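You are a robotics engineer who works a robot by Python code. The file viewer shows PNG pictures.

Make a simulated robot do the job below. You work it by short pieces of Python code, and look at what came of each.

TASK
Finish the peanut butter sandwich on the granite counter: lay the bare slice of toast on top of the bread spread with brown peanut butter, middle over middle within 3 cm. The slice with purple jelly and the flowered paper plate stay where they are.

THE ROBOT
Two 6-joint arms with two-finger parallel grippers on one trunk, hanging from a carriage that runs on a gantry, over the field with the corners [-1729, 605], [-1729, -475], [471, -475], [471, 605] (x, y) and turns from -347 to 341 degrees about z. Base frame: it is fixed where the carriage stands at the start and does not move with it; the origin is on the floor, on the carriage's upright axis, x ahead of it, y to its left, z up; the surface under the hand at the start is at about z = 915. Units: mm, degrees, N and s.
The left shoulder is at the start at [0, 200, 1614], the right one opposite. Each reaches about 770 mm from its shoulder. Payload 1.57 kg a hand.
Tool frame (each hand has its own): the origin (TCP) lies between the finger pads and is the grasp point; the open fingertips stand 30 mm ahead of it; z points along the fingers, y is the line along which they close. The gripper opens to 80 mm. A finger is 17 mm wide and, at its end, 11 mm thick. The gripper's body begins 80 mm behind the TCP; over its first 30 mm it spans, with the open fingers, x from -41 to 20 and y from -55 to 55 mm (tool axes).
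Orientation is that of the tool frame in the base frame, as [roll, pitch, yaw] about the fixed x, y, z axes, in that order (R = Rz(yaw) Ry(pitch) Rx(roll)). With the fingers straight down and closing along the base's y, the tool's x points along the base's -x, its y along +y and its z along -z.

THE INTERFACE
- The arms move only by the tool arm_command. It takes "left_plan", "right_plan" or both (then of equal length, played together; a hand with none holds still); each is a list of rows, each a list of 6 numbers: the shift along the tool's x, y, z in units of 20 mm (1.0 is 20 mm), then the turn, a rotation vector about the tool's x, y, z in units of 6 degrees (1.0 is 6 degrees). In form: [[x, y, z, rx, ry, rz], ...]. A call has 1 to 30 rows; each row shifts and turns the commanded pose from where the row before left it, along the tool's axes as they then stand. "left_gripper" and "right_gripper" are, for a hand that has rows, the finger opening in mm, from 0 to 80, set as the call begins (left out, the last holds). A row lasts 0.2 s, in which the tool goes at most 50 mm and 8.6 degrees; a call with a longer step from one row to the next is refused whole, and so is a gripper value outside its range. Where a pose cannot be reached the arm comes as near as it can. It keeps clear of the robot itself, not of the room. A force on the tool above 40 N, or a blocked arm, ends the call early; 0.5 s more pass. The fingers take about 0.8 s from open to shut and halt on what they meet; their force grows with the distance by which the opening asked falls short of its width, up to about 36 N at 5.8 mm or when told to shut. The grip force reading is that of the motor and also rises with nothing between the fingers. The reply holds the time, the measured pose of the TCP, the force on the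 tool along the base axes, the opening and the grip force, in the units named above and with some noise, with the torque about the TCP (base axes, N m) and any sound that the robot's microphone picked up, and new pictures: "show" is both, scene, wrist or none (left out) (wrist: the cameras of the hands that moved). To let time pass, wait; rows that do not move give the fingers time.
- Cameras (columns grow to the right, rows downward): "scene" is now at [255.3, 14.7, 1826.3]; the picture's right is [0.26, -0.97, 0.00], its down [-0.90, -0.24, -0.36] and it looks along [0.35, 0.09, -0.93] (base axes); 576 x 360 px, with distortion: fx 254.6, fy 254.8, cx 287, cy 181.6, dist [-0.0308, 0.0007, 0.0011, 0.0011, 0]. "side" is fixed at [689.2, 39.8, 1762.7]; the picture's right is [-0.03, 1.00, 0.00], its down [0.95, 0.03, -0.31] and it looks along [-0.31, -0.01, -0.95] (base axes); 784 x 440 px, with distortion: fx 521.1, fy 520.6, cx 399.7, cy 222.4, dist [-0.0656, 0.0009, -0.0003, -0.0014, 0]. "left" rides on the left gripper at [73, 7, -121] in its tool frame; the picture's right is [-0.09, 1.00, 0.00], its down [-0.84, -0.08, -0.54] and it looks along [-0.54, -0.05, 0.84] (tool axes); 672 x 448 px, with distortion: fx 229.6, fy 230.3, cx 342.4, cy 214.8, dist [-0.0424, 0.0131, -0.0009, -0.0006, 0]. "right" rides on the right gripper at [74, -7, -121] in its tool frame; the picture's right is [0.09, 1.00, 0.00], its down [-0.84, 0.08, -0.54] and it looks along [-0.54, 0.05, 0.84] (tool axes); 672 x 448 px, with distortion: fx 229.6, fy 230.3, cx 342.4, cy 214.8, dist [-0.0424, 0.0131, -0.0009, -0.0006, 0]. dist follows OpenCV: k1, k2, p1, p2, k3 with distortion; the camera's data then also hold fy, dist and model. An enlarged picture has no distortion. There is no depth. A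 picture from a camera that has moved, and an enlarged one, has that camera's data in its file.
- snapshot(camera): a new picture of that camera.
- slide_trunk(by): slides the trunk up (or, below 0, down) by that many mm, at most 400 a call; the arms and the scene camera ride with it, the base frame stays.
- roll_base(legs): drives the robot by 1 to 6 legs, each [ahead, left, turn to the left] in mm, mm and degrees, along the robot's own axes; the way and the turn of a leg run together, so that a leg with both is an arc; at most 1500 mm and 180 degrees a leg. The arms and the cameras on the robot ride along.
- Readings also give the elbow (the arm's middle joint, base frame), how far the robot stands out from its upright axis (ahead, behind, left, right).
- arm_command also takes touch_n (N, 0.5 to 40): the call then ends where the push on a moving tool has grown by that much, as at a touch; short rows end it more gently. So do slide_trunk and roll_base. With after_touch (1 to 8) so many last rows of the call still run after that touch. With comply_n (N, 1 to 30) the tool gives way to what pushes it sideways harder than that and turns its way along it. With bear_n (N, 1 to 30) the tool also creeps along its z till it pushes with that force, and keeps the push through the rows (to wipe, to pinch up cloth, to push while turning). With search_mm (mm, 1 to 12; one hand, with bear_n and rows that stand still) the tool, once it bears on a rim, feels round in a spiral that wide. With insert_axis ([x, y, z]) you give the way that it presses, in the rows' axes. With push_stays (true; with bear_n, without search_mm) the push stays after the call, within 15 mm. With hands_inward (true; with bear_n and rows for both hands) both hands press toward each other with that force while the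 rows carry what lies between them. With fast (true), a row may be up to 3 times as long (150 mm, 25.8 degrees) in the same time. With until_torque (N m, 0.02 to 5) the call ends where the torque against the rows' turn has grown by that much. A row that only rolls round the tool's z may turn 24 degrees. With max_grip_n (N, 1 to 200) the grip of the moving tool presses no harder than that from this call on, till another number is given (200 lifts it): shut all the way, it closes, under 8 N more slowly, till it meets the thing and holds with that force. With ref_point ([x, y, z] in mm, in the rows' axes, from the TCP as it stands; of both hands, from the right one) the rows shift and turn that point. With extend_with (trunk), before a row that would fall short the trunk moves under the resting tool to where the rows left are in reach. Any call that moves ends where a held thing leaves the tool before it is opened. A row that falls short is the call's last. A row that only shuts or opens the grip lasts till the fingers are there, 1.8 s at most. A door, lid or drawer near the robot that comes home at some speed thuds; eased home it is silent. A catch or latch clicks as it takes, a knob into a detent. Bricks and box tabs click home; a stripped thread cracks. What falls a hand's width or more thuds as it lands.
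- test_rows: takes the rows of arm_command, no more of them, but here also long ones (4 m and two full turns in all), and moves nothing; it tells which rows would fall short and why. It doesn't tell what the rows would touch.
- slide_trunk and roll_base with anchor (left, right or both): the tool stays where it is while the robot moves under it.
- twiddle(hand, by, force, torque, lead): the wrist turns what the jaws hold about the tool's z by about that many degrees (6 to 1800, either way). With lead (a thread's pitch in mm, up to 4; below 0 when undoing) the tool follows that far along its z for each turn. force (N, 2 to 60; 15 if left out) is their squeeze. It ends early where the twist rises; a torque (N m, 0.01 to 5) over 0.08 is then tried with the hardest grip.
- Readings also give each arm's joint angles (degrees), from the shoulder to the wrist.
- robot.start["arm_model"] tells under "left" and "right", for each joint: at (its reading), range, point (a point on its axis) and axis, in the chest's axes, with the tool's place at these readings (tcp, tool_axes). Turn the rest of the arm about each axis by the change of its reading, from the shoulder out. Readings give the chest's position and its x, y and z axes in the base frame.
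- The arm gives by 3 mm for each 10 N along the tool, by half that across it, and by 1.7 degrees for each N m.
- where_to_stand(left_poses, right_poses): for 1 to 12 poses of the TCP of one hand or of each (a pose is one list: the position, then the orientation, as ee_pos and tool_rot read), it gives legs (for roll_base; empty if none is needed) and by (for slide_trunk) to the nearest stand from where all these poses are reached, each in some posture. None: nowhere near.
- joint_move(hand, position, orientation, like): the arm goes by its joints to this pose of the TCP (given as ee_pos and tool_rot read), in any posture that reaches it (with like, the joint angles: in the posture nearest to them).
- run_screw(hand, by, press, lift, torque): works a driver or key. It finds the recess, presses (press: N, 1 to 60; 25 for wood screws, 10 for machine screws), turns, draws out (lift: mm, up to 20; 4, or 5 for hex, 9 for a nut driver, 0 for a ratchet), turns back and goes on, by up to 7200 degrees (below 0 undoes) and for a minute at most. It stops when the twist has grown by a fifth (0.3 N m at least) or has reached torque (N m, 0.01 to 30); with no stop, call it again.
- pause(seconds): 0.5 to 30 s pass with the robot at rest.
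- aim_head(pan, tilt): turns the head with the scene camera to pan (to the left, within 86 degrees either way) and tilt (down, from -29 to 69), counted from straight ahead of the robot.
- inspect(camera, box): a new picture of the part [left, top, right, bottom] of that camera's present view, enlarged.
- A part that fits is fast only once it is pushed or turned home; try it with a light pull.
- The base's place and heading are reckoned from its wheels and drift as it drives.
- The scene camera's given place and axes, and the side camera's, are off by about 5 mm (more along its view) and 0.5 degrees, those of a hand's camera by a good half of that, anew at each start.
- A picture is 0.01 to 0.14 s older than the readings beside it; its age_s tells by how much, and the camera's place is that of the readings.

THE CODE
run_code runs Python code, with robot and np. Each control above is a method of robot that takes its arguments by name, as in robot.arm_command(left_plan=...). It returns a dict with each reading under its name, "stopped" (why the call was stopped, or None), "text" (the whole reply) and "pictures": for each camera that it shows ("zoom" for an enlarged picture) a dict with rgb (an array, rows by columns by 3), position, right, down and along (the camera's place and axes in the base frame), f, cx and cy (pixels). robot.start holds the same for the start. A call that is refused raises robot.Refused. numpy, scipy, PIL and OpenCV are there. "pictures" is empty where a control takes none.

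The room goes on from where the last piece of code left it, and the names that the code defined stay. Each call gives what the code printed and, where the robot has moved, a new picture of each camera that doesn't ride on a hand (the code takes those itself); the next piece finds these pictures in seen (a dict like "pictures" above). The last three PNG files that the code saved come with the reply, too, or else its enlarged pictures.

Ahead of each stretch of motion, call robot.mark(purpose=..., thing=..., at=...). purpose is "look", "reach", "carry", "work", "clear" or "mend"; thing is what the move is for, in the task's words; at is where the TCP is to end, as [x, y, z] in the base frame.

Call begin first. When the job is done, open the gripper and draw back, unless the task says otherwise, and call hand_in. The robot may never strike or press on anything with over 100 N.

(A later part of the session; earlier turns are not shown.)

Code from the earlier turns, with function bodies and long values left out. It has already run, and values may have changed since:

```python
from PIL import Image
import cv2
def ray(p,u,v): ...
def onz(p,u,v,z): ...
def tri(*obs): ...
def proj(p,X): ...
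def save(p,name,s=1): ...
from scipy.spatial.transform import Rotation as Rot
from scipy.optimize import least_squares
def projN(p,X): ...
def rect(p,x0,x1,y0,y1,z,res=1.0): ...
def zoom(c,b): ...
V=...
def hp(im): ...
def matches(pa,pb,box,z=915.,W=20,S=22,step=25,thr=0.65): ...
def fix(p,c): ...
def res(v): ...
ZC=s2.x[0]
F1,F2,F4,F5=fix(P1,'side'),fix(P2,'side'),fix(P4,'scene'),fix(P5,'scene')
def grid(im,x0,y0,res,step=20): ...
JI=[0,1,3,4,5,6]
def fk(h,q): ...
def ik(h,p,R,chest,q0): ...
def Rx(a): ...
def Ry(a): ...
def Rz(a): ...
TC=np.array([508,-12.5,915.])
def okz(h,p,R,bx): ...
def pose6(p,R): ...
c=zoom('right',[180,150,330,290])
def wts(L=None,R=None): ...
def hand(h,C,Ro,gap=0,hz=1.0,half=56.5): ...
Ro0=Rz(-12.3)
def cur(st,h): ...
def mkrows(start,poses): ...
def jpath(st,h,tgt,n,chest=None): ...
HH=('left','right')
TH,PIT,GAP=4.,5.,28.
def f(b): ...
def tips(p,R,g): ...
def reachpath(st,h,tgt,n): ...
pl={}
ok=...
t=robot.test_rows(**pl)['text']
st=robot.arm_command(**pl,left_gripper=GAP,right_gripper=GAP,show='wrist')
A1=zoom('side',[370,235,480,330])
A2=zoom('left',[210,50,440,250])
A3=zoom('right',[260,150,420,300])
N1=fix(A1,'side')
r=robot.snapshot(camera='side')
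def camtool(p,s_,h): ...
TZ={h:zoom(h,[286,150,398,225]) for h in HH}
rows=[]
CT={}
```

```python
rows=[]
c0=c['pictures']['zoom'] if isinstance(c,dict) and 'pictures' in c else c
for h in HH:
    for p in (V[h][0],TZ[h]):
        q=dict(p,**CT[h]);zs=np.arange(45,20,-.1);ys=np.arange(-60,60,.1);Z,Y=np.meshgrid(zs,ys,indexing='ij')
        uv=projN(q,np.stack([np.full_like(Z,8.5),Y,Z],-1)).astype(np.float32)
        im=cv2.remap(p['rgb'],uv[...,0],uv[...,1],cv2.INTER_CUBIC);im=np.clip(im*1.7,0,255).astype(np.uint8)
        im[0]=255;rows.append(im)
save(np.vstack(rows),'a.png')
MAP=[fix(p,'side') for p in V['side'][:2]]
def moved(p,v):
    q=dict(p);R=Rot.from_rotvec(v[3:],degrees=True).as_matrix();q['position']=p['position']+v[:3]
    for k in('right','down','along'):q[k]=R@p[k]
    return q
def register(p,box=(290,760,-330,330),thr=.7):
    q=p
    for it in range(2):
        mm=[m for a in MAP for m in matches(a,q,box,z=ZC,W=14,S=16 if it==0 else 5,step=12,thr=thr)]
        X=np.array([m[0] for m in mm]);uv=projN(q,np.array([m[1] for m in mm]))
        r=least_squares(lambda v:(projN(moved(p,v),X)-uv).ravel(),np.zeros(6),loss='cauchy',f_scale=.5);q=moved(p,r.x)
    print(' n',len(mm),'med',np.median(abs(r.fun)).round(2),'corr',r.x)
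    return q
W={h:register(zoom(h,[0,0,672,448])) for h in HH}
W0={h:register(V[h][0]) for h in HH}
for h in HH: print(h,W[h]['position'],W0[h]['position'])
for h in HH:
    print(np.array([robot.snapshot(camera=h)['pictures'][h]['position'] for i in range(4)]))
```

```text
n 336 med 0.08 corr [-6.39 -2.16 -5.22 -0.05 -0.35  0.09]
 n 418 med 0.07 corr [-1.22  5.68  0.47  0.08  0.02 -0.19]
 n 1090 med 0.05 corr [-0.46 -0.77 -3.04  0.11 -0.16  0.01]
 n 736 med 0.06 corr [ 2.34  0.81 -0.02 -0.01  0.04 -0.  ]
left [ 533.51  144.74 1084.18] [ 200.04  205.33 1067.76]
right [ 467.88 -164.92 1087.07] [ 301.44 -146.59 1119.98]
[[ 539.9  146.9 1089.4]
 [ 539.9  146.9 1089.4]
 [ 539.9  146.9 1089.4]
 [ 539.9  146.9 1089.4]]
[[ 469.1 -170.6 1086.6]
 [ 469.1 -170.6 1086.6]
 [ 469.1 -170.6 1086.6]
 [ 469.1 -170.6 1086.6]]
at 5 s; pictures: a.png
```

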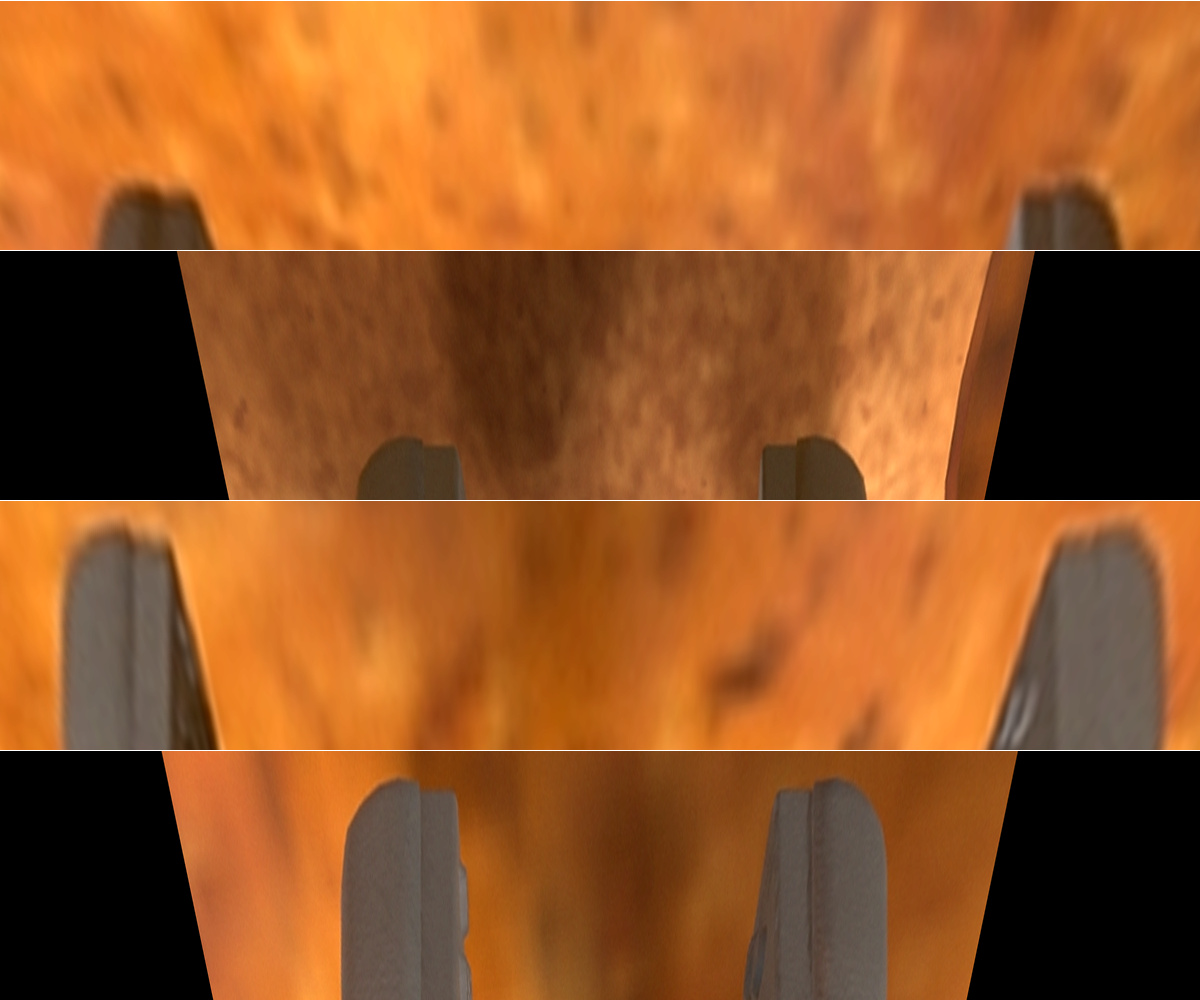

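```python
def axes(p):return np.c_[p['right'],p['down'],p['along']]
TIPC={}
for h,(yy,zz,sc) in {'left':(1.05,26.4,.995),'right':(1.6,42.2,.918)}.items():
    Rc=Rot.from_matrix(axes(CT[h])).as_matrix()
    d=(np.array([8.5,yy,zz])-CT[h]['position'])*sc-np.array([8.5,0,30])   # camera -> TCP in tool axes
    TIPC[h]=(Rc.T@d,Rc);print(h,'camera in tool',-d)
def tcpW(h,q):
    A=Rot.from_matrix(axes(q)).as_matrix();return q['position']+A@TIPC[h][0],A@TIPC[h][1].T
for h in HH:
    print(h,'start',np.array(pose6(*tcpW(h,W0[h]))),robot.start[h+'_ee_pos'])
    print(h,'now',np.array(pose6(*tcpW(h,W[h]))),st[h+'_ee_pos'],st[h+'_tool_rot'],'low tip over counter',tips(*tcpW(h,W[h]),GAP)[:,2].min()-ZC)
def withpose(p,q):return dict(p,**{k:q[k] for k in('position','right','down','along')})
A2w=withpose(A2,W['left'])
# toast outline and shift
out0=np.array([(447,-36),(450,-28),(459,-18),(461,-8),(462,25),(464,38),(470,47),(478,51),(500,48),(520,44.5),(535,39.5),(555,36.5),(564,32),(567,24),(565,2),(558,-15),(552,-33),(554,-55),(551,-63),(541,-70),(522,-72),(505,-70),(490,-65.5),(477,-63.5),(458,-53),(450,-44)],np.float32)
m=cv2.moments(out0);C0=np.array([m['m10'],m['m01']])/m['m00'];print('centroid0',C0)
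for z in (924,925,926,927,928):
    a=hp(rect(F1,480,540,-10,35,926,.4));b_=hp(rect(A2w,480,560,68,133,z,.4));mt=cv2.matchTemplate(b_,a,cv2.TM_CCOEFF_NORMED);k=np.unravel_index(mt.argmax(),mt.shape);print(z,mt.max(),np.array(k)*.4+[0,78])
a=hp(rect(F1,525,565,-70,35,926,.4));b_=hp(rect(N1,525,585,8,133,926,.4));mt=cv2.matchTemplate(b_,a,cv2.TM_CCOEFF_NORMED);k=np.unravel_index(mt.argmax(),mt.shape);print('side',mt.max(),np.array(k)*.4+[0,78])
save(np.hstack([grid(rect(N1,430,610,-20,160,926,.25),430,-20,.25),grid(rect(A2w,430,610,-20,160,926,.25),430,-20,.25)]),'a.png')
```

```text
left camera in tool [  72.17    6.16 -116.38]
right camera in tool [  67.59   -7.79 -119.04]
left start [ 319.3   199.44 1000.43  179.84   28.75  179.98] [320.7, 199.4, 1000.2]
left now [520.91  65.9  972.74 174.59   3.78  77.44] [525.2, 67.0, 972.4] [174.9, 3.8, 77.4] low tip over counter 23.34984299728501
right start [ 368.99 -138.59 1000.93  179.9    -0.02  179.99] [372.6, -139.6, 999.6]
right now [ 486.77  -91.21  973.01 -174.93    4.15 -102.29] [490.4, -92.7, 972.1] [-174.9, 4.1, -102.1] low tip over counter 23.714031304152627
centroid0 [508.39 -10.89]
924 0.59325904 [12.  86.4]
925 0.6328271 [12.  86.8]
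926 0.64807314 [12.  87.2]
927 0.6699 [12.4 87.2]
928 0.6859174 [12.4 87.6]
side 0.86165386 [11.6 88.4]
at 5 s; pictures: a.png
```

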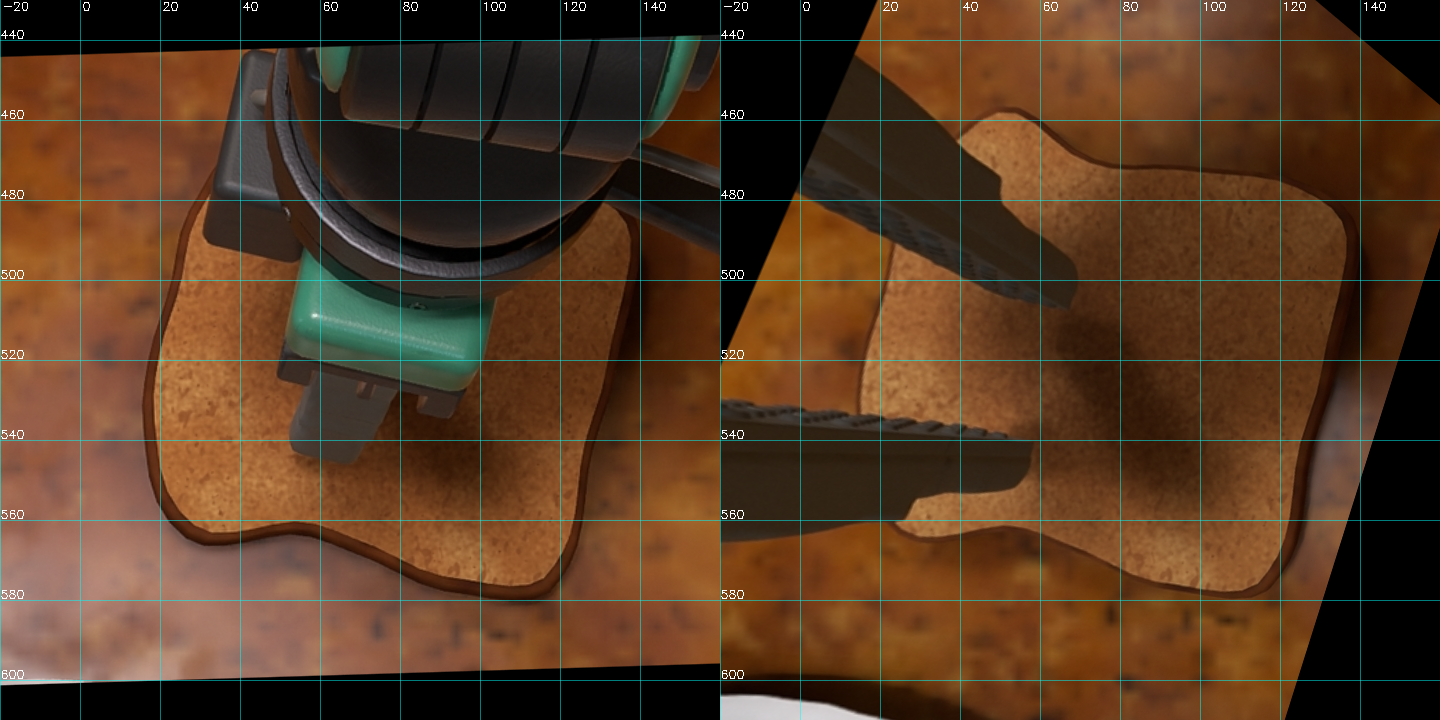

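```python
TC=np.array([520.2,75.6,ZC])
robot.mark(purpose='reach',thing='bare slice of toast',at=[float(v) for v in hand('right',TC,Ro0,14,23)[0]])
st=robot.roll_base(legs=[[14.8,89.5,0]]);print(st['text'])
def locate():
    global W,T
    W={h:register(zoom(h,[0,0,672,448])) for h in HH};T={h:tcpW(h,W[h]) for h in HH}
    for h in HH:print(h,np.array(pose6(*T[h])),'low tip',round(tips(*T[h],GAP)[:,2].min()-ZC,2))
locate()
for h in HH:print(np.array(pose6(*hand(h,TC,Ro0,14,23.5))))
Zs={h:withpose(zoom(h,[230,140,450,290]),W[h]) for h in HH}
save(np.hstack([Zs[h]['rgb'] for h in HH]),'a.png')
save(np.hstack([grid(rect(Zs[h],430,610,-20,160,926,.25),430,-20,.25) for h in ('right','left')]),'b.png')
```

```text
time: 6.9
left_ee_pos: [536.8, 155.9, 971.9]
left_tool_rot: [174.9, 3.7, 77.6]
left_wrist_force: [-0.2, 0.4, -0.4]
left_ft_torque: [0.02, 0.0, 0.0]
left_finger_gap: 28.6
left_gripper_force: 0.0
left_joint angles: [-10.8, 25.7, 0.0, 29.9, 5.1, -50.7, -94.9]
left_elbow: [347.8, 207.0, 1355.5]
right_ee_pos: [502.6, -4.3, 970.9]
right_tool_rot: [-174.9, 4.2, -102.1]
right_wrist_force: [-0.5, -0.5, -0.3]
right_ft_torque: [0.02, -0.01, -0.02]
right_finger_gap: 28.1
right_gripper_force: 0.0
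right_joint angles: [-26.8, 20.6, 0.0, 39.0, -0.1, -53.0, -50.5]
right_elbow: [314.6, -103.1, 1344.0]
trunk travel left (down, up): [-614.0, 22.0]
robot x, y, heading: [195.2, 35.9, 0.3]
stands out: [385.0, 94.0, 273.0, 284.0]
chest position: [192.1, 35.5, 1615.5]
chest axes: [[1.0, 0.0059, 0.0], [-0.0059, 1.0, -0.0001], [0.0, 0.0001, 1.0]]
head pan, tilt: [14.9, 68.8]
 n 543 med 0.11 corr [-5.84 -2.39 -5.39 -0.2  -0.13 -0.09]
 n 307 med 0.06 corr [-1.11  6.54 -0.65 -0.02 -0.1  -0.07]
left [533.16 154.79 971.88 174.82   3.86  77.51] low tip 22.57
right [ 499.32   -2.65  972.68 -174.87    4.14 -102.16] low tip 23.36
[534.97 155.36 972.76 174.99   3.98  77.35]
[ 500.43   -3.07  972.76 -174.99    3.98 -101.95]
at 7 s; pictures: scene, side, a.png, b.png
```

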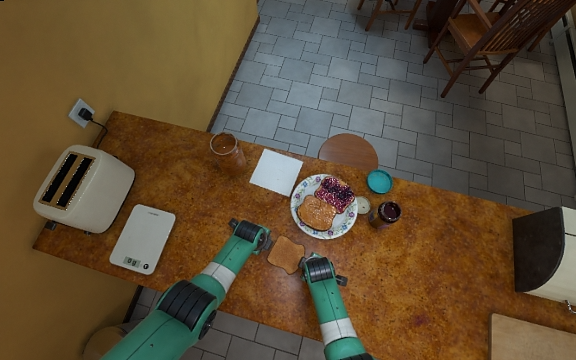

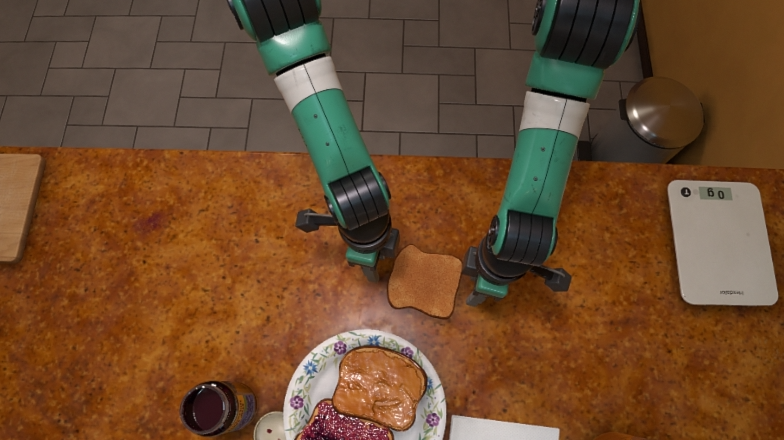

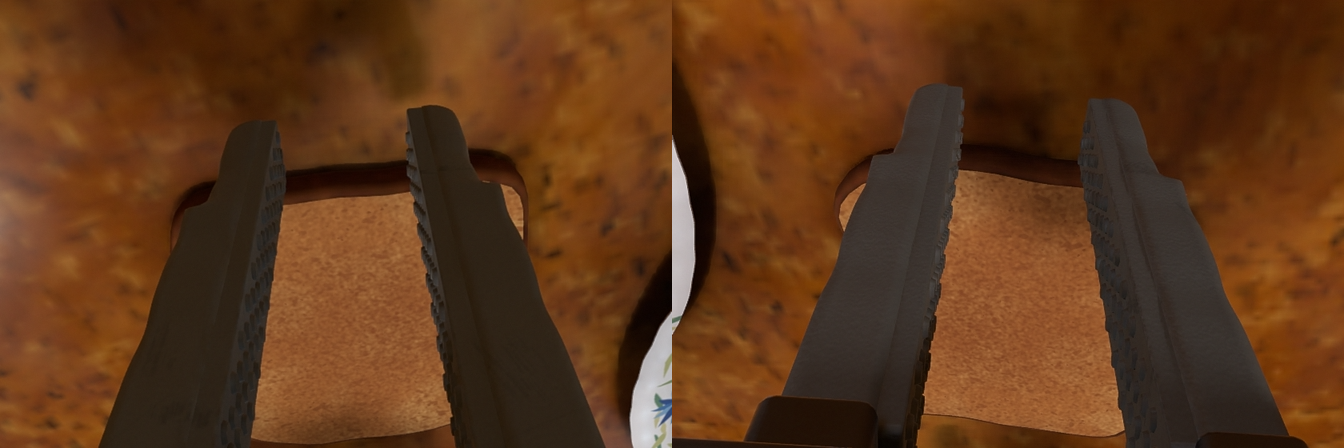

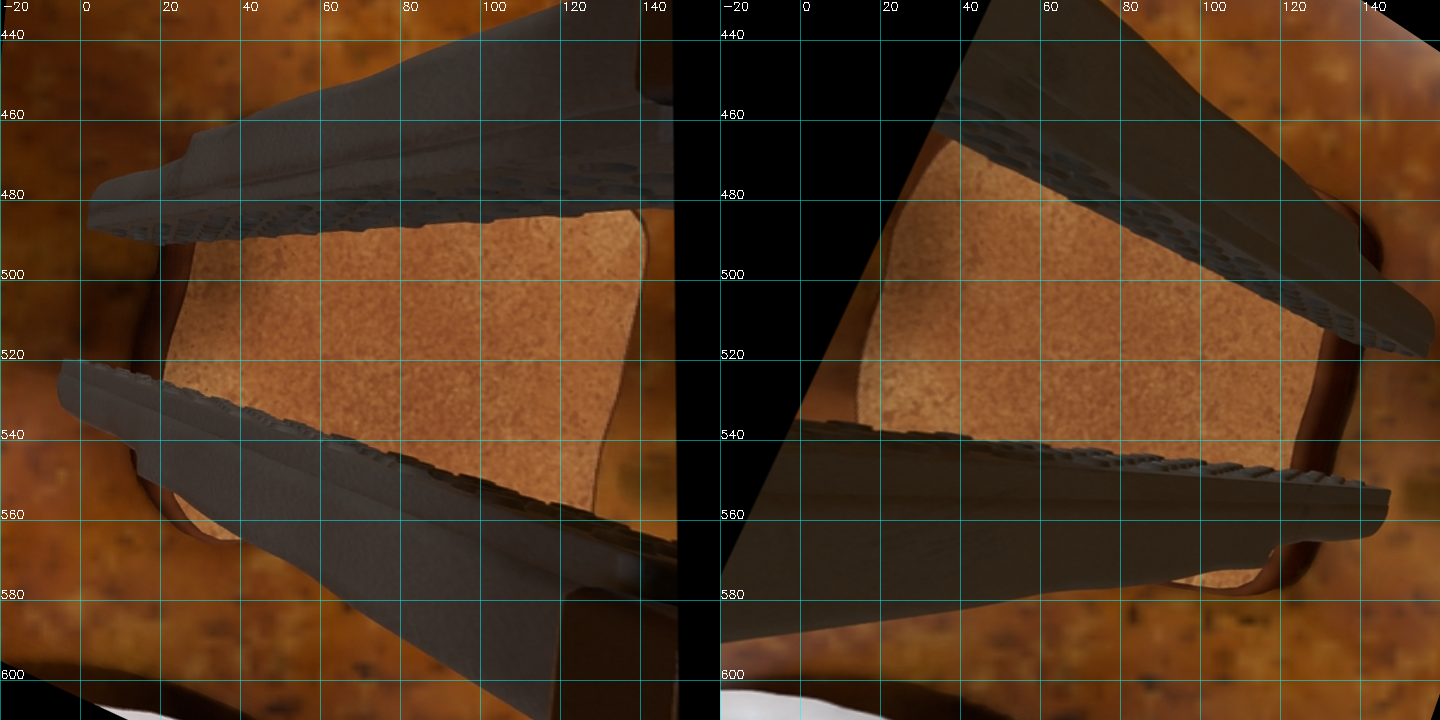

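```python
robot.mark(purpose='reach',thing='bare slice of toast',at=[float(v) for v in hand('right',TC,Ro0,0,1)[0]])
st=robot.slide_trunk(by=-21);print(st['text'])
locate()
def handpics(name='a.png',box=[230,140,450,290]):
    global Zs
    Zs={h:withpose(zoom(h,box),W[h]) for h in HH}
    save(np.hstack([Zs[h]['rgb'] for h in HH]),name)
handpics();save(zoom('side',[350,235,500,325]),'b.png')
```

```text
time: 7.8
left_ee_pos: [537.3, 156.8, 951.1]
left_tool_rot: [174.9, 3.7, 77.6]
left_wrist_force: [-0.1, -0.4, -0.3]
left_ft_torque: [-0.01, -0.03, 0.04]
left_finger_gap: 28.6
left_gripper_force: 0.1
left_joint angles: [-10.8, 25.5, 0.0, 30.4, 5.1, -51.0, -94.8]
left_elbow: [347.1, 205.7, 1331.4]
right_ee_pos: [503.3, -3.8, 949.9]
right_tool_rot: [-174.9, 4.2, -102.1]
right_wrist_force: [0.4, 0.1, -0.7]
right_ft_torque: [0.01, 0.01, -0.05]
right_finger_gap: 28.1
right_gripper_force: 0.0
right_joint angles: [-26.8, 20.5, 0.0, 39.1, -0.1, -53.0, -50.5]
right_elbow: [311.9, -97.8, 1320.8]
trunk travel left (down, up): [-593.0, 43.0]
robot x, y, heading: [195.3, 36.3, 0.3]
stands out: [385.0, 94.0, 273.0, 284.0]
chest position: [190.8, 37.6, 1594.0]
chest axes: [[1.0, 0.0059, 0.0], [-0.0059, 1.0, 0.0], [0.0, 0.0, 1.0]]
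head pan, tilt: [14.9, 68.8]
 n 453 med 0.12 corr [-6.34 -2.31 -5.11 -0.12 -0.05 -0.08]
 n 254 med 0.06 corr [-1.94  6.52  1.75  0.02 -0.16 -0.03]
left [533.46 155.16 951.15 174.77   3.86  77.52] low tip 1.83
right [ 499.27   -2.54  951.5  -174.89    4.15 -102.17] low tip 2.19
at 8 s; pictures: scene, side, a.png, b.png
```

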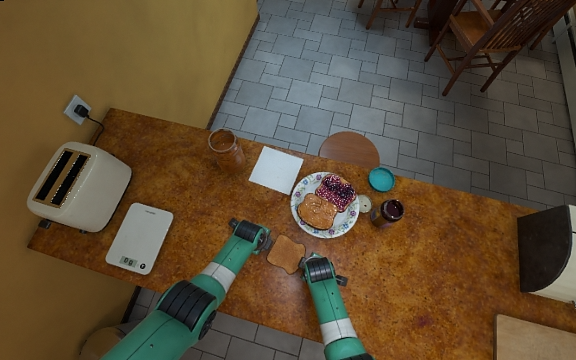

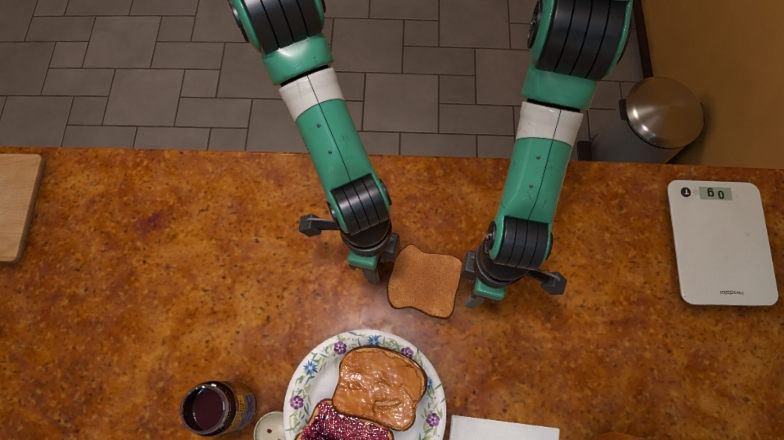

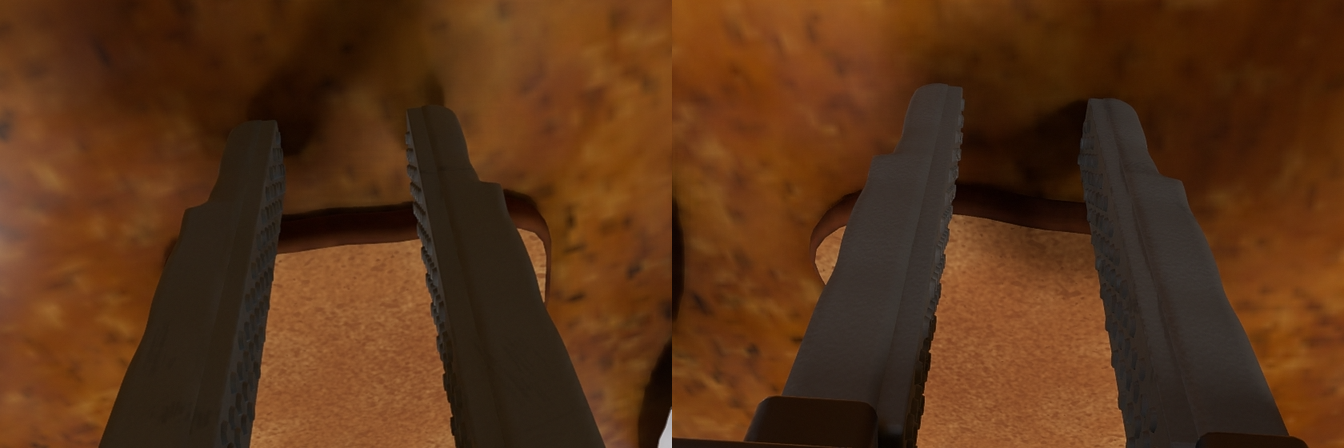

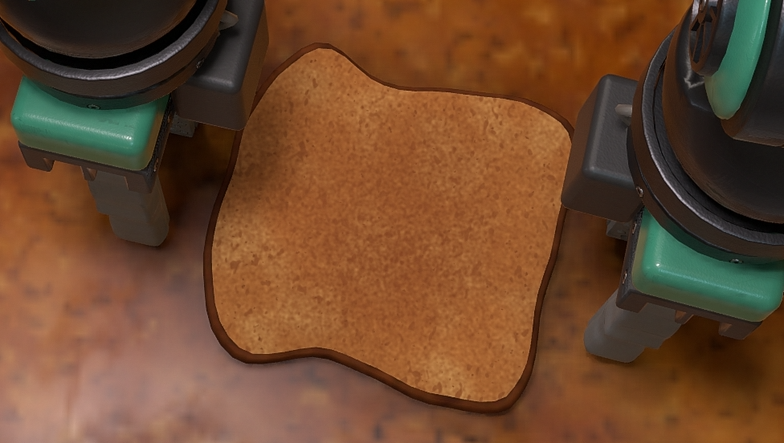

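```python
U=Ro0@np.array([0,1.,0]);Fw=Ro0@np.array([1.,0,0]);SG={'left':1,'right':-1}
def shiftrows(h,ds):
    R=T[h][1];return [[float(v) for v in R.T@np.array(d)/20]+[0,0,0] for d in ds]
steps=[2.5,3.5,3,2,1]+[.35]*14
pl={}
for h,dz in (('left',-.5),('right',-.8)):
    ds=[-SG[h]*U*d+(np.array([0,0,dz])+Fw*1.2)*(d/12 if i<5 else 0) for i,d in enumerate(steps)]
    pl[h+'_plan']=shiftrows(h,ds)
t=robot.test_rows(**pl)['text'];print(t);assert 'every row' in t
st=robot.arm_command(**pl,touch_n=2.5);print(st['text'])
locate();print('sep',(T['left'][0]-T['right'][0])@U,'nominal',(hand('left',TC,Ro0)[0]-hand('right',TC,Ro0)[0])@U)
handpics();save(zoom('side',[350,235,500,325]),'b.png')
```

```text
every row is in reach
time: 12.2
left_ee_pos: [535.7, 141.0, 950.4]
left_tool_rot: [174.9, 3.7, 77.6]
left_wrist_force: [-0.5, 0.5, 0.0]
left_ft_torque: [0.0, -0.03, -0.03]
left_finger_gap: 28.6
left_gripper_force: 0.2
left_joint angles: [-13.4, 26.3, 0.0, 28.7, 4.9, -50.0, -92.2]
left_elbow: [350.5, 203.1, 1336.5]
right_ee_pos: [507.0, 11.2, 950.4]
right_tool_rot: [-175.0, 4.1, -102.3]
right_wrist_force: [0.4, -0.9, -0.2]
right_ft_torque: [-0.02, -0.01, 0.02]
right_finger_gap: 28.1
right_gripper_force: 0.1
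right_joint angles: [-28.7, 25.2, 0.0, 30.6, -0.4, -49.2, -48.3]
right_elbow: [333.9, -83.2, 1332.9]
left joints allow a turn about the tool's z of: [80.0, -260.0]
right joints allow a turn about the tool's z of: [220.0, -120.0]
trunk travel left (down, up): [-593.0, 43.0]
robot x, y, heading: [195.3, 36.3, 0.3]
stands out: [383.0, 94.0, 276.0, 285.0]
chest position: [190.8, 37.6, 1594.0]
chest axes: [[1.0, 0.0059, 0.0], [-0.0059, 1.0, 0.0], [0.0, 0.0, 1.0]]
head pan, tilt: [14.9, 68.8]
stopped in row 19 (left hand): the force on the tool changed by as much as was asked; the commanded pose now lies on the row's line, as far along as the tool got
 n 410 med 0.11 corr [-6.56 -3.1  -5.3  -0.08 -0.19 -0.05]
 n 256 med 0.07 corr [-1.98  6.52 -0.32  0.06 -0.15 -0.2 ]
left [531.24 140.47 950.9  174.8    3.82  77.54] low tip 1.59
right [ 503.83   12.47  951.47 -174.9     4.11 -102.19] low tip 2.16
sep 130.89529753004456 nominal 134.14397727906444
at 12 s; pictures: scene, side, a.png, b.png
```

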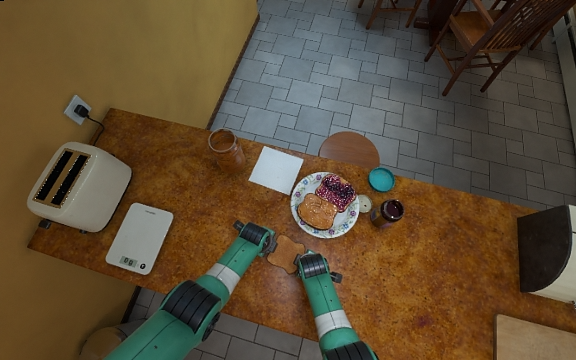

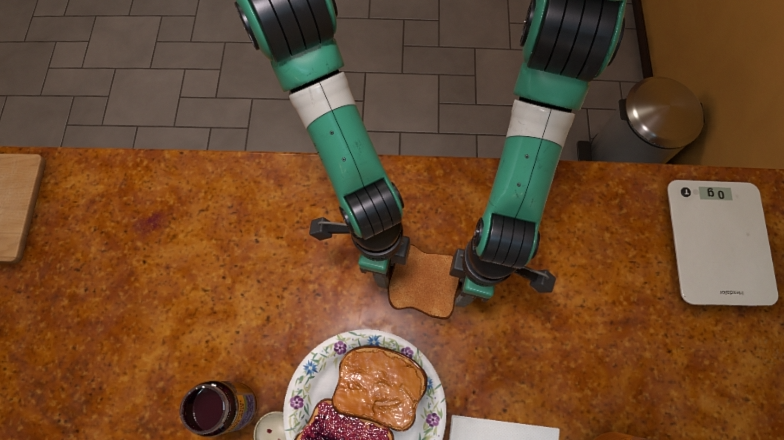

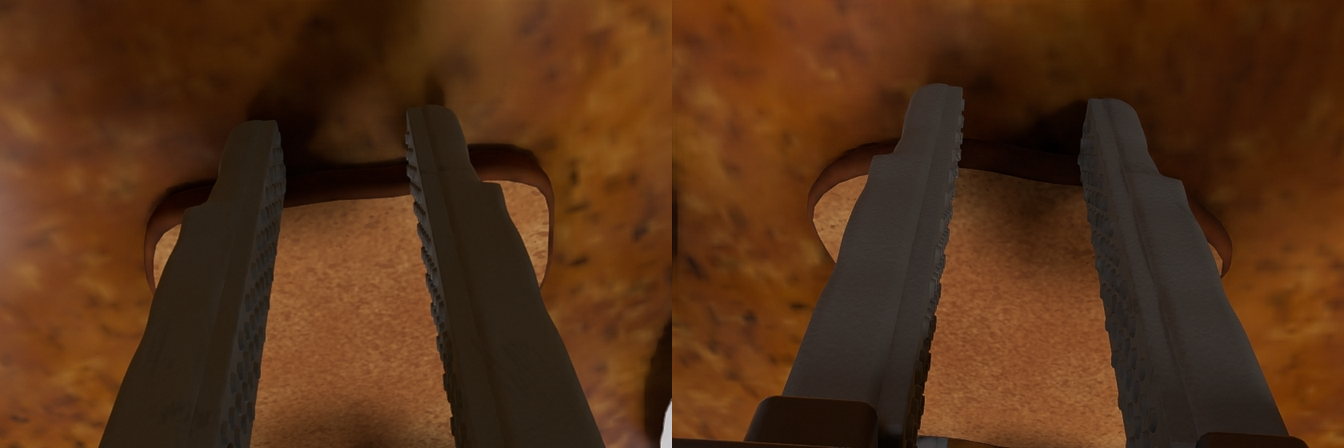

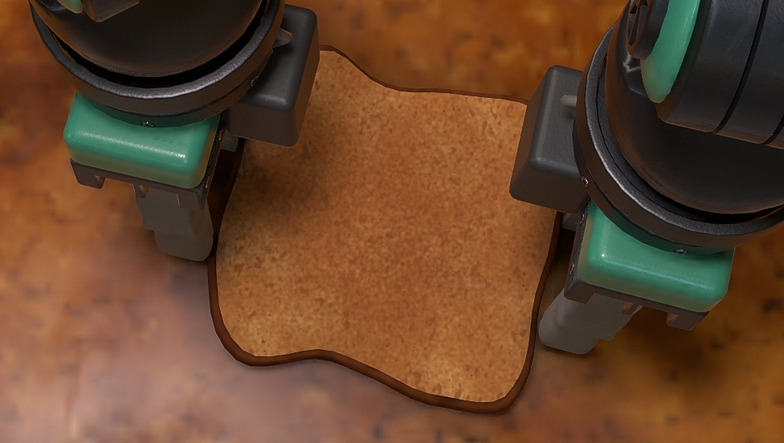

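```python
def refpt():
    p,R=T['right'];mid=sum(T[h][0]+T[h][1]@np.array([-8.5,0,29]) for h in HH)/2
    return [float(v) for v in R.T@(mid-p)]
print(refpt())
robot.mark(purpose='reach',thing='bare slice of toast',at=[float(v) for v in T['right'][0]])
st=robot.arm_command(left_plan=[[0]*6]*6,right_plan=[[0]*6]*6,bear_n=5,hands_inward=True,ref_point=refpt());print(st['text'])
locate();print('sep',(T['left'][0]-T['right'][0])@U)
handpics();save(zoom('side',[350,235,500,325]),'b.png');Zheld=dict(Zs);Theld=dict(T)
```

```text
[-63.30319572817022, 0.4956703932634888, 33.218894586070675]
time: 13.6
left_ee_pos: [534.1, 140.3, 949.6]
left_tool_rot: [174.9, 3.7, 77.7]
left_wrist_force: [0.9, 3.3, 0.1]
left_mean force: [0.56, 2.33, -0.01]
left_ft_torque: [0.07, 0.0, 0.05]
left_finger_gap: 28.6
left_gripper_force: 0.0
left_joint angles: [-13.8, 26.3, 0.0, 28.6, 4.7, -49.8, -91.5]
left_elbow: [349.0, 199.4, 1340.0]
right_ee_pos: [508.3, 12.8, 949.9]
right_tool_rot: [-175.0, 4.0, -102.3]
right_wrist_force: [-0.9, -3.1, 0.2]
right_mean force: [-0.27, -2.04, 0.03]
right_ft_torque: [-0.07, 0.07, -0.06]
right_finger_gap: 28.0
right_gripper_force: 0.1
right_joint angles: [-29.0, 26.1, 0.0, 28.6, -0.5, -48.3, -48.0]
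right_elbow: [336.4, -79.1, 1333.6]
left joints allow a turn about the tool's z of: [80.0, -260.0]
right joints allow a turn about the tool's z of: [220.0, -120.0]
trunk travel left (down, up): [-593.0, 43.0]
robot x, y, heading: [195.3, 36.3, 0.3]
stands out: [382.0, 94.0, 276.0, 285.0]
chest position: [190.8, 37.6, 1594.0]
chest axes: [[1.0, 0.0059, 0.0], [-0.0059, 1.0, 0.0], [0.0, 0.0, 1.0]]
head pan, tilt: [14.9, 68.8]
 n 407 med 0.11 corr [-5.74 -2.61 -4.89 -0.18 -0.18 -0.03]
 n 254 med 0.06 corr [-1.88  4.91  0.11  0.08 -0.06 -0.05]
left [530.93 138.55 950.71 174.79   3.75  77.63] low tip 1.41
right [ 504.11   13.76  951.14 -174.96    4.   -102.25] low tip 1.87
sep 127.64500387898138
at 14 s; pictures: scene, side, a.png, b.png
```

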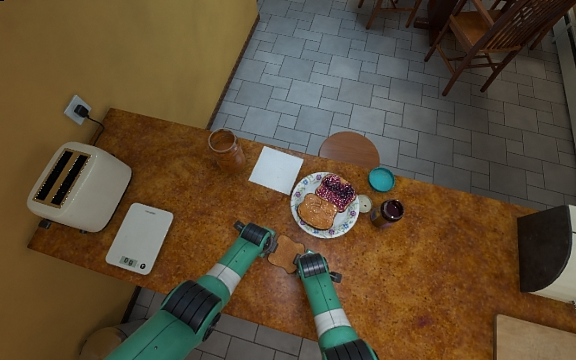

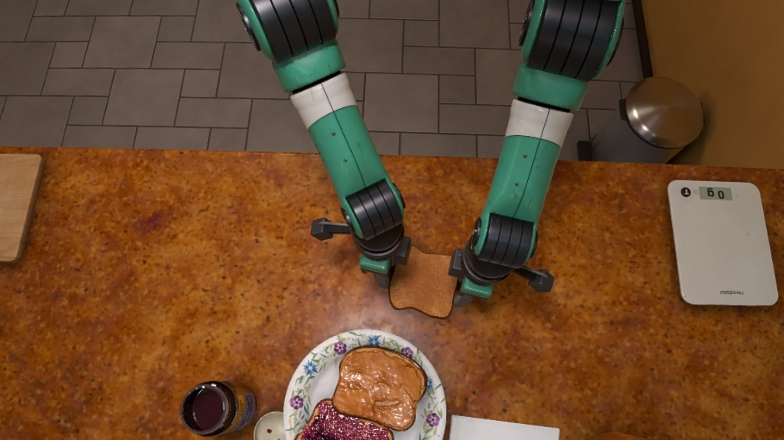

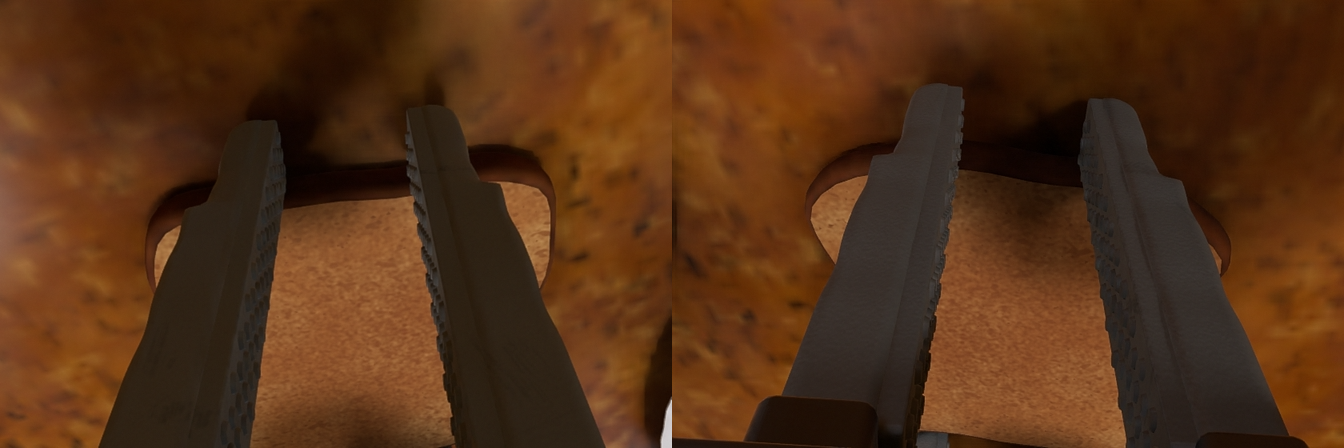

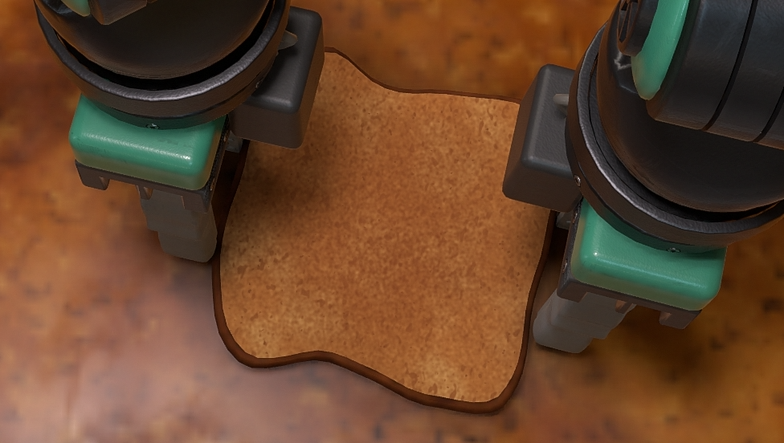

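```python
robot.mark(purpose='carry',thing='bare slice of toast',at=[float(v) for v in T['right'][0]+[0,0,36]])
st=robot.slide_trunk(by=36);print(st['text'])
locate();print('sep',(T['left'][0]-T['right'][0])@U)
handpics();S1=zoom('side',[350,235,500,325]);save(S1,'b.png');S2=zoom('scene',[245,220,325,285]);save(S2,'c.png')
```

```text
time: 14.6
left_ee_pos: [533.5, 138.7, 986.9]
left_tool_rot: [174.9, 3.9, 77.6]
left_wrist_force: [0.0, 0.7, 0.3]
left_ft_torque: [0.0, 0.04, -0.02]
left_finger_gap: 28.6
left_gripper_force: 0.1
left_joint angles: [-14.0, 26.5, 0.0, 27.9, 4.9, -49.3, -91.6]
left_elbow: [349.9, 194.7, 1374.8]
right_ee_pos: [508.0, 14.8, 985.3]
right_tool_rot: [-174.9, 4.1, -102.1]
right_wrist_force: [-0.2, -0.4, 0.4]
right_ft_torque: [-0.04, -0.04, -0.02]
right_finger_gap: 28.1
right_gripper_force: 0.0
right_joint angles: [-29.2, 26.4, 0.0, 28.1, -0.4, -47.9, -47.9]
right_elbow: [336.2, -80.6, 1373.5]
trunk travel left (down, up): [-629.0, 7.0]
robot x, y, heading: [195.3, 36.3, 0.3]
stands out: [381.0, 94.0, 276.0, 285.0]
chest position: [191.5, 37.8, 1630.5]
chest axes: [[1.0, 0.0059, 0.0], [-0.0059, 1.0, 0.0], [0.0, 0.0, 1.0]]
head pan, tilt: [14.9, 68.7]
 n 546 med 0.1 corr [-5.38 -2.61 -5.85 -0.19 -0.04  0.02]
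 n 372 med 0.05 corr [-1.1   7.37 -0.3   0.03  0.02 -0.09]
left [529.93 137.17 985.81 174.79   3.86  77.54] low tip 36.49
right [ 504.49   15.9   987.   -174.96    4.12 -102.12] low tip 37.72
sep 123.91107135647702
at 15 s; pictures: scene, side, a.png, b.png, c.png
```

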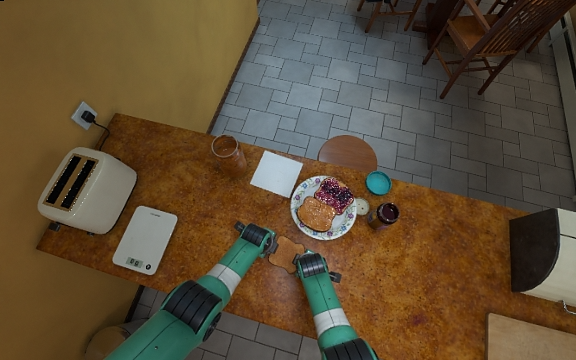

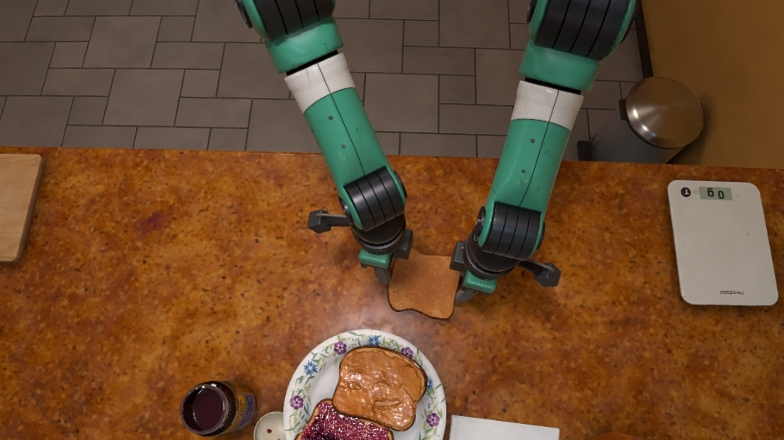

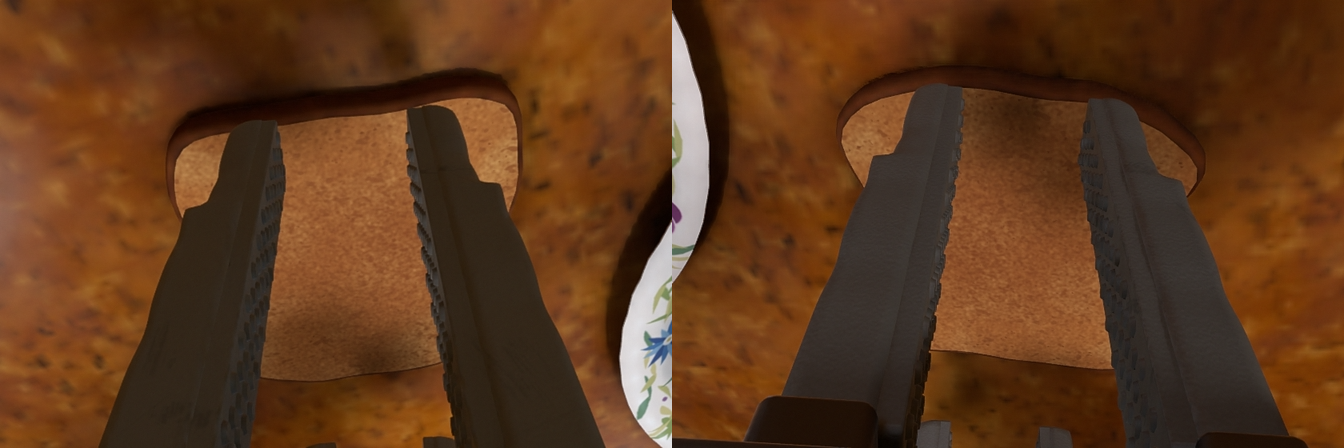

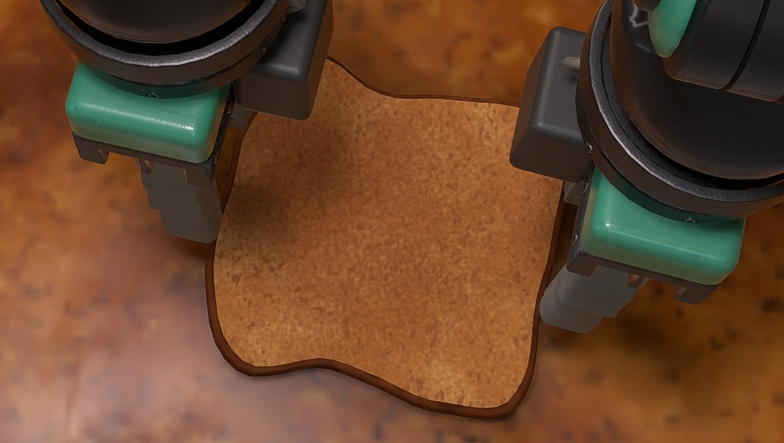

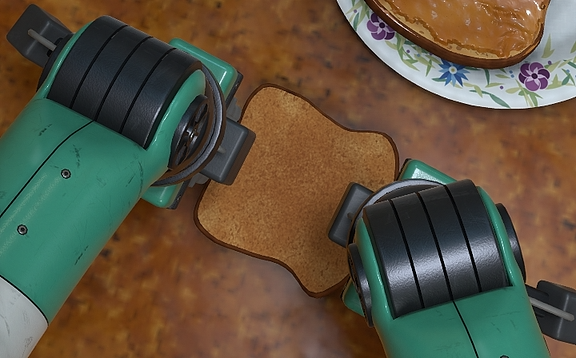

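```python
import os,glob
fs=sorted(glob.glob('*_zoom.png'));print([(f,Image.open(f).size) for f in fs[-22:]])
sides=[f for f in fs if Image.open(f).size[0]==784][-4:];print(sides)
I=[np.array(Image.open(f).convert('RGB')) for f in sides]
def hp2(im):
    g=im[...,1].astype(np.float32);return cv2.GaussianBlur(g,(0,0),.8)-cv2.GaussianBlur(g,(0,0),5)
def flow(a,b,u,v,Wd=16,S=16):
    m=cv2.matchTemplate(b[v-Wd-S:v+Wd+S+1,u-Wd-S:u+Wd+S+1],a[v-Wd:v+Wd+1,u-Wd:u+Wd+1],cv2.TM_CCOEFF_NORMED);k,l=np.unravel_index(m.argmax(),m.shape)
    if m[k,l]<.45 or k in(0,2*S) or l in(0,2*S):return (np.nan,np.nan)
    return l-S+0.5*(m[k,l-1]-m[k,l+1])/(m[k,l-1]-2*m[k,l]+m[k,l+1]),k-S+0.5*(m[k-1,l]-m[k+1,l])/(m[k-1,l]-2*m[k,l]+m[k+1,l])
for j in (1,2,3):
    a,b_=hp2(I[0]),hp2(I[j])
    Fl=np.array([[flow(a,b_,u,v) for u in range(240,540,30)] for v in range(120,380,32)])*.385
    print(j);print(Fl[...,0]);print(Fl[...,1])
```

```text
[]
[]
Traceback (most recent call last):
  File "code23", line 12, in <module>
    a,b_=hp2(I[0]),hp2(I[j])
             ~^^^
IndexError: list index out of range
at 15 s; pictures: none, as the robot has not moved
```

```python
print(sorted(os.listdir('.')))
save(np.hstack([np.clip(Zheld[h]['rgb'][60:260,170:500]*2.2,0,255).astype(np.uint8) for h in HH]),'a.png',2.2)
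```

```text
['.link', '.mark', '.new', '.shown', 'a.png', 'b.png', 'c.png', 'now.json', 'pics', 'printed.txt']
at 15 s; pictures: a.png
```

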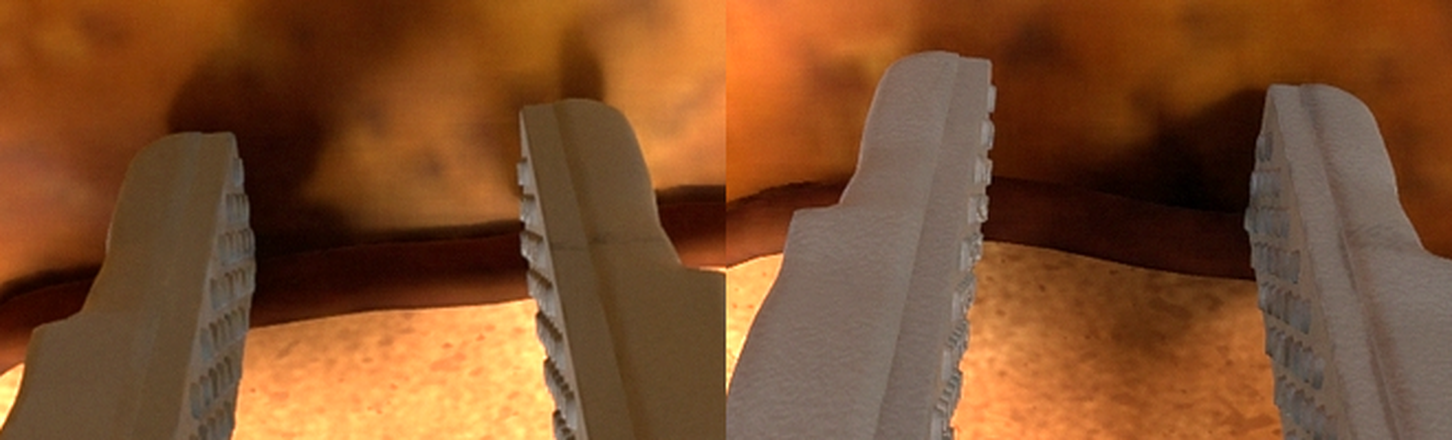

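```python
fs=sorted(glob.glob('pics/*_zoom.png'))
sides=[f for f in fs if Image.open(f).size[0]==784][-4:];print(sides)
I=[np.array(Image.open(f).convert('RGB')) for f in sides]
np.set_printoptions(linewidth=160)
for j in (1,2,3):
    a,b_=hp2(I[0]),hp2(I[j])
    Fl=np.array([[flow(a,b_,u,v) for u in range(240,540,30)] for v in range(120,380,42)])*.385
    print(j);print(Fl[...,0]);print(Fl[...,1])
```

```text
['pics/106_zoom.png', 'pics/114_zoom.png', 'pics/121_zoom.png', 'pics/128_zoom.png']
1
[[  nan   nan   nan  0.79  0.53  0.35  0.07 -0.12 -0.39 -0.63]
 [ 1.5   1.26  1.02  0.76  0.55  0.32  0.06 -0.15 -0.37   nan]
 [ 1.53  1.2   1.01  0.75  0.51  0.32  0.06 -0.17 -0.42 -0.66]
 [ 1.44  1.22  0.98  0.75  0.52  0.3   0.06 -0.17 -0.41 -0.66]
 [ 1.44  1.19  0.99  0.74  0.49  0.3   0.02 -0.19 -0.37 -0.69]
 [ 1.54  1.22  0.97  0.72  0.54  0.27  0.03 -0.18 -0.44 -0.7 ]
 [ 1.01  1.65  1.07  0.94  0.08  0.09  0.03 -0.2  -0.42 -0.74]]
[[ nan  nan  nan 0.75 0.65 0.57 0.45 0.36 0.25 0.08]
 [1.08 0.96 0.87 0.75 0.66 0.54 0.44 0.34 0.24  nan]
 [1.07 0.94 0.83 0.74 0.64 0.55 0.43 0.34 0.23 0.21]
 [1.05 0.93 0.83 0.74 0.62 0.51 0.41 0.31 0.22 0.08]
 [1.04 0.92 0.8  0.72 0.63 0.51 0.39 0.31 0.21 0.05]
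 [1.06 0.91 0.76 0.68 0.6  0.51 0.37 0.3  0.16 0.08]
 [0.86 0.85 0.76 0.71 0.36 0.36 0.37 0.3  0.18 0.06]]
2
[[  nan   nan   nan  1.29  0.69  0.15 -0.51 -1.03 -1.77 -2.16]
 [ 3.02  2.39  1.78  1.16  0.59  0.03 -0.65 -1.18 -1.8    nan]
 [ 3.03  2.15  1.63  1.02  0.42 -0.11 -0.76 -1.36 -1.98 -2.55]
 [ 2.65  2.09  1.46  0.89  0.3  -0.31 -0.9  -1.48 -2.08 -2.7 ]
 [ 2.52  1.89  1.35  0.74  0.14 -0.4  -1.08 -1.65 -2.16 -2.92]
 [ 2.32  1.88  1.21  0.57  0.08 -0.6  -1.23 -1.75 -2.39 -3.06]
 [ 2.    1.18  0.46  0.44 -0.55 -0.78 -1.23 -1.91 -2.51 -3.34]]
[[ nan  nan  nan 1.39 1.16 1.05 0.8  0.68 0.41 0.21]
 [1.85 1.68 1.58 1.31 1.17 0.97 0.79 0.59 0.41  nan]
 [1.92 1.69 1.47 1.29 1.1  0.95 0.75 0.58 0.36 0.29]
 [1.86 1.62 1.49 1.29 1.08 0.88 0.68 0.52 0.35 0.13]
 [1.8  1.6  1.39 1.23 1.06 0.86 0.65 0.48 0.3  0.03]
 [1.6  1.58 1.34 1.19 1.05 0.81 0.6  0.45 0.21 0.08]
 [1.56 1.59 1.48 1.15 0.84 0.76 0.61 0.43 0.21 0.12]]
3
[[-0.44 -0.81 -0.88 -1.04 -1.2  -1.34 -1.52 -1.61 -1.76 -1.93]
 [-0.27 -0.39 -0.52 -0.7  -0.82 -0.97 -1.1  -1.26 -1.39   nan]
 [ 0.18 -0.02 -0.14 -0.31 -0.4  -0.54 -0.7  -0.87 -1.03 -1.13]
 [ 0.53  0.38  0.22  0.08 -0.06 -0.21 -0.36 -0.47 -0.66 -0.8 ]
 [ 0.85  0.74  0.61  0.47  0.33  0.18  0.02 -0.12 -0.25 -0.44]
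 [ 1.24  1.14  0.92  0.81  0.71  0.56  0.4   0.26  0.09 -0.02]
 [ 1.45 -1.08  1.63  2.    0.56  1.03  0.81  0.7   0.48  0.31]]
[[4.17 4.62 4.36 3.9  3.51 3.26 2.85 2.6  2.18 1.91]
 [5.01 4.57 4.22 3.89 3.55 3.24 2.89 2.61 2.25  nan]
 [5.03 4.59 4.24 3.94 3.57 3.26 2.96 2.63 2.3  1.96]
 [4.98 4.62 4.27 3.95 3.62 3.29 2.97 2.63 2.31 1.97]
 [5.   4.65 4.29 4.04 3.63 3.31 2.98 2.64 2.33 1.97]
 [4.91 4.72 4.31 4.02 3.74 3.36 2.97 2.67 2.29 2.  ]
 [5.   4.94 4.27 4.21 3.41 3.48 3.04 2.73 2.41 1.91]]
at 15 s; pictures: none, as the robot has not moved
```

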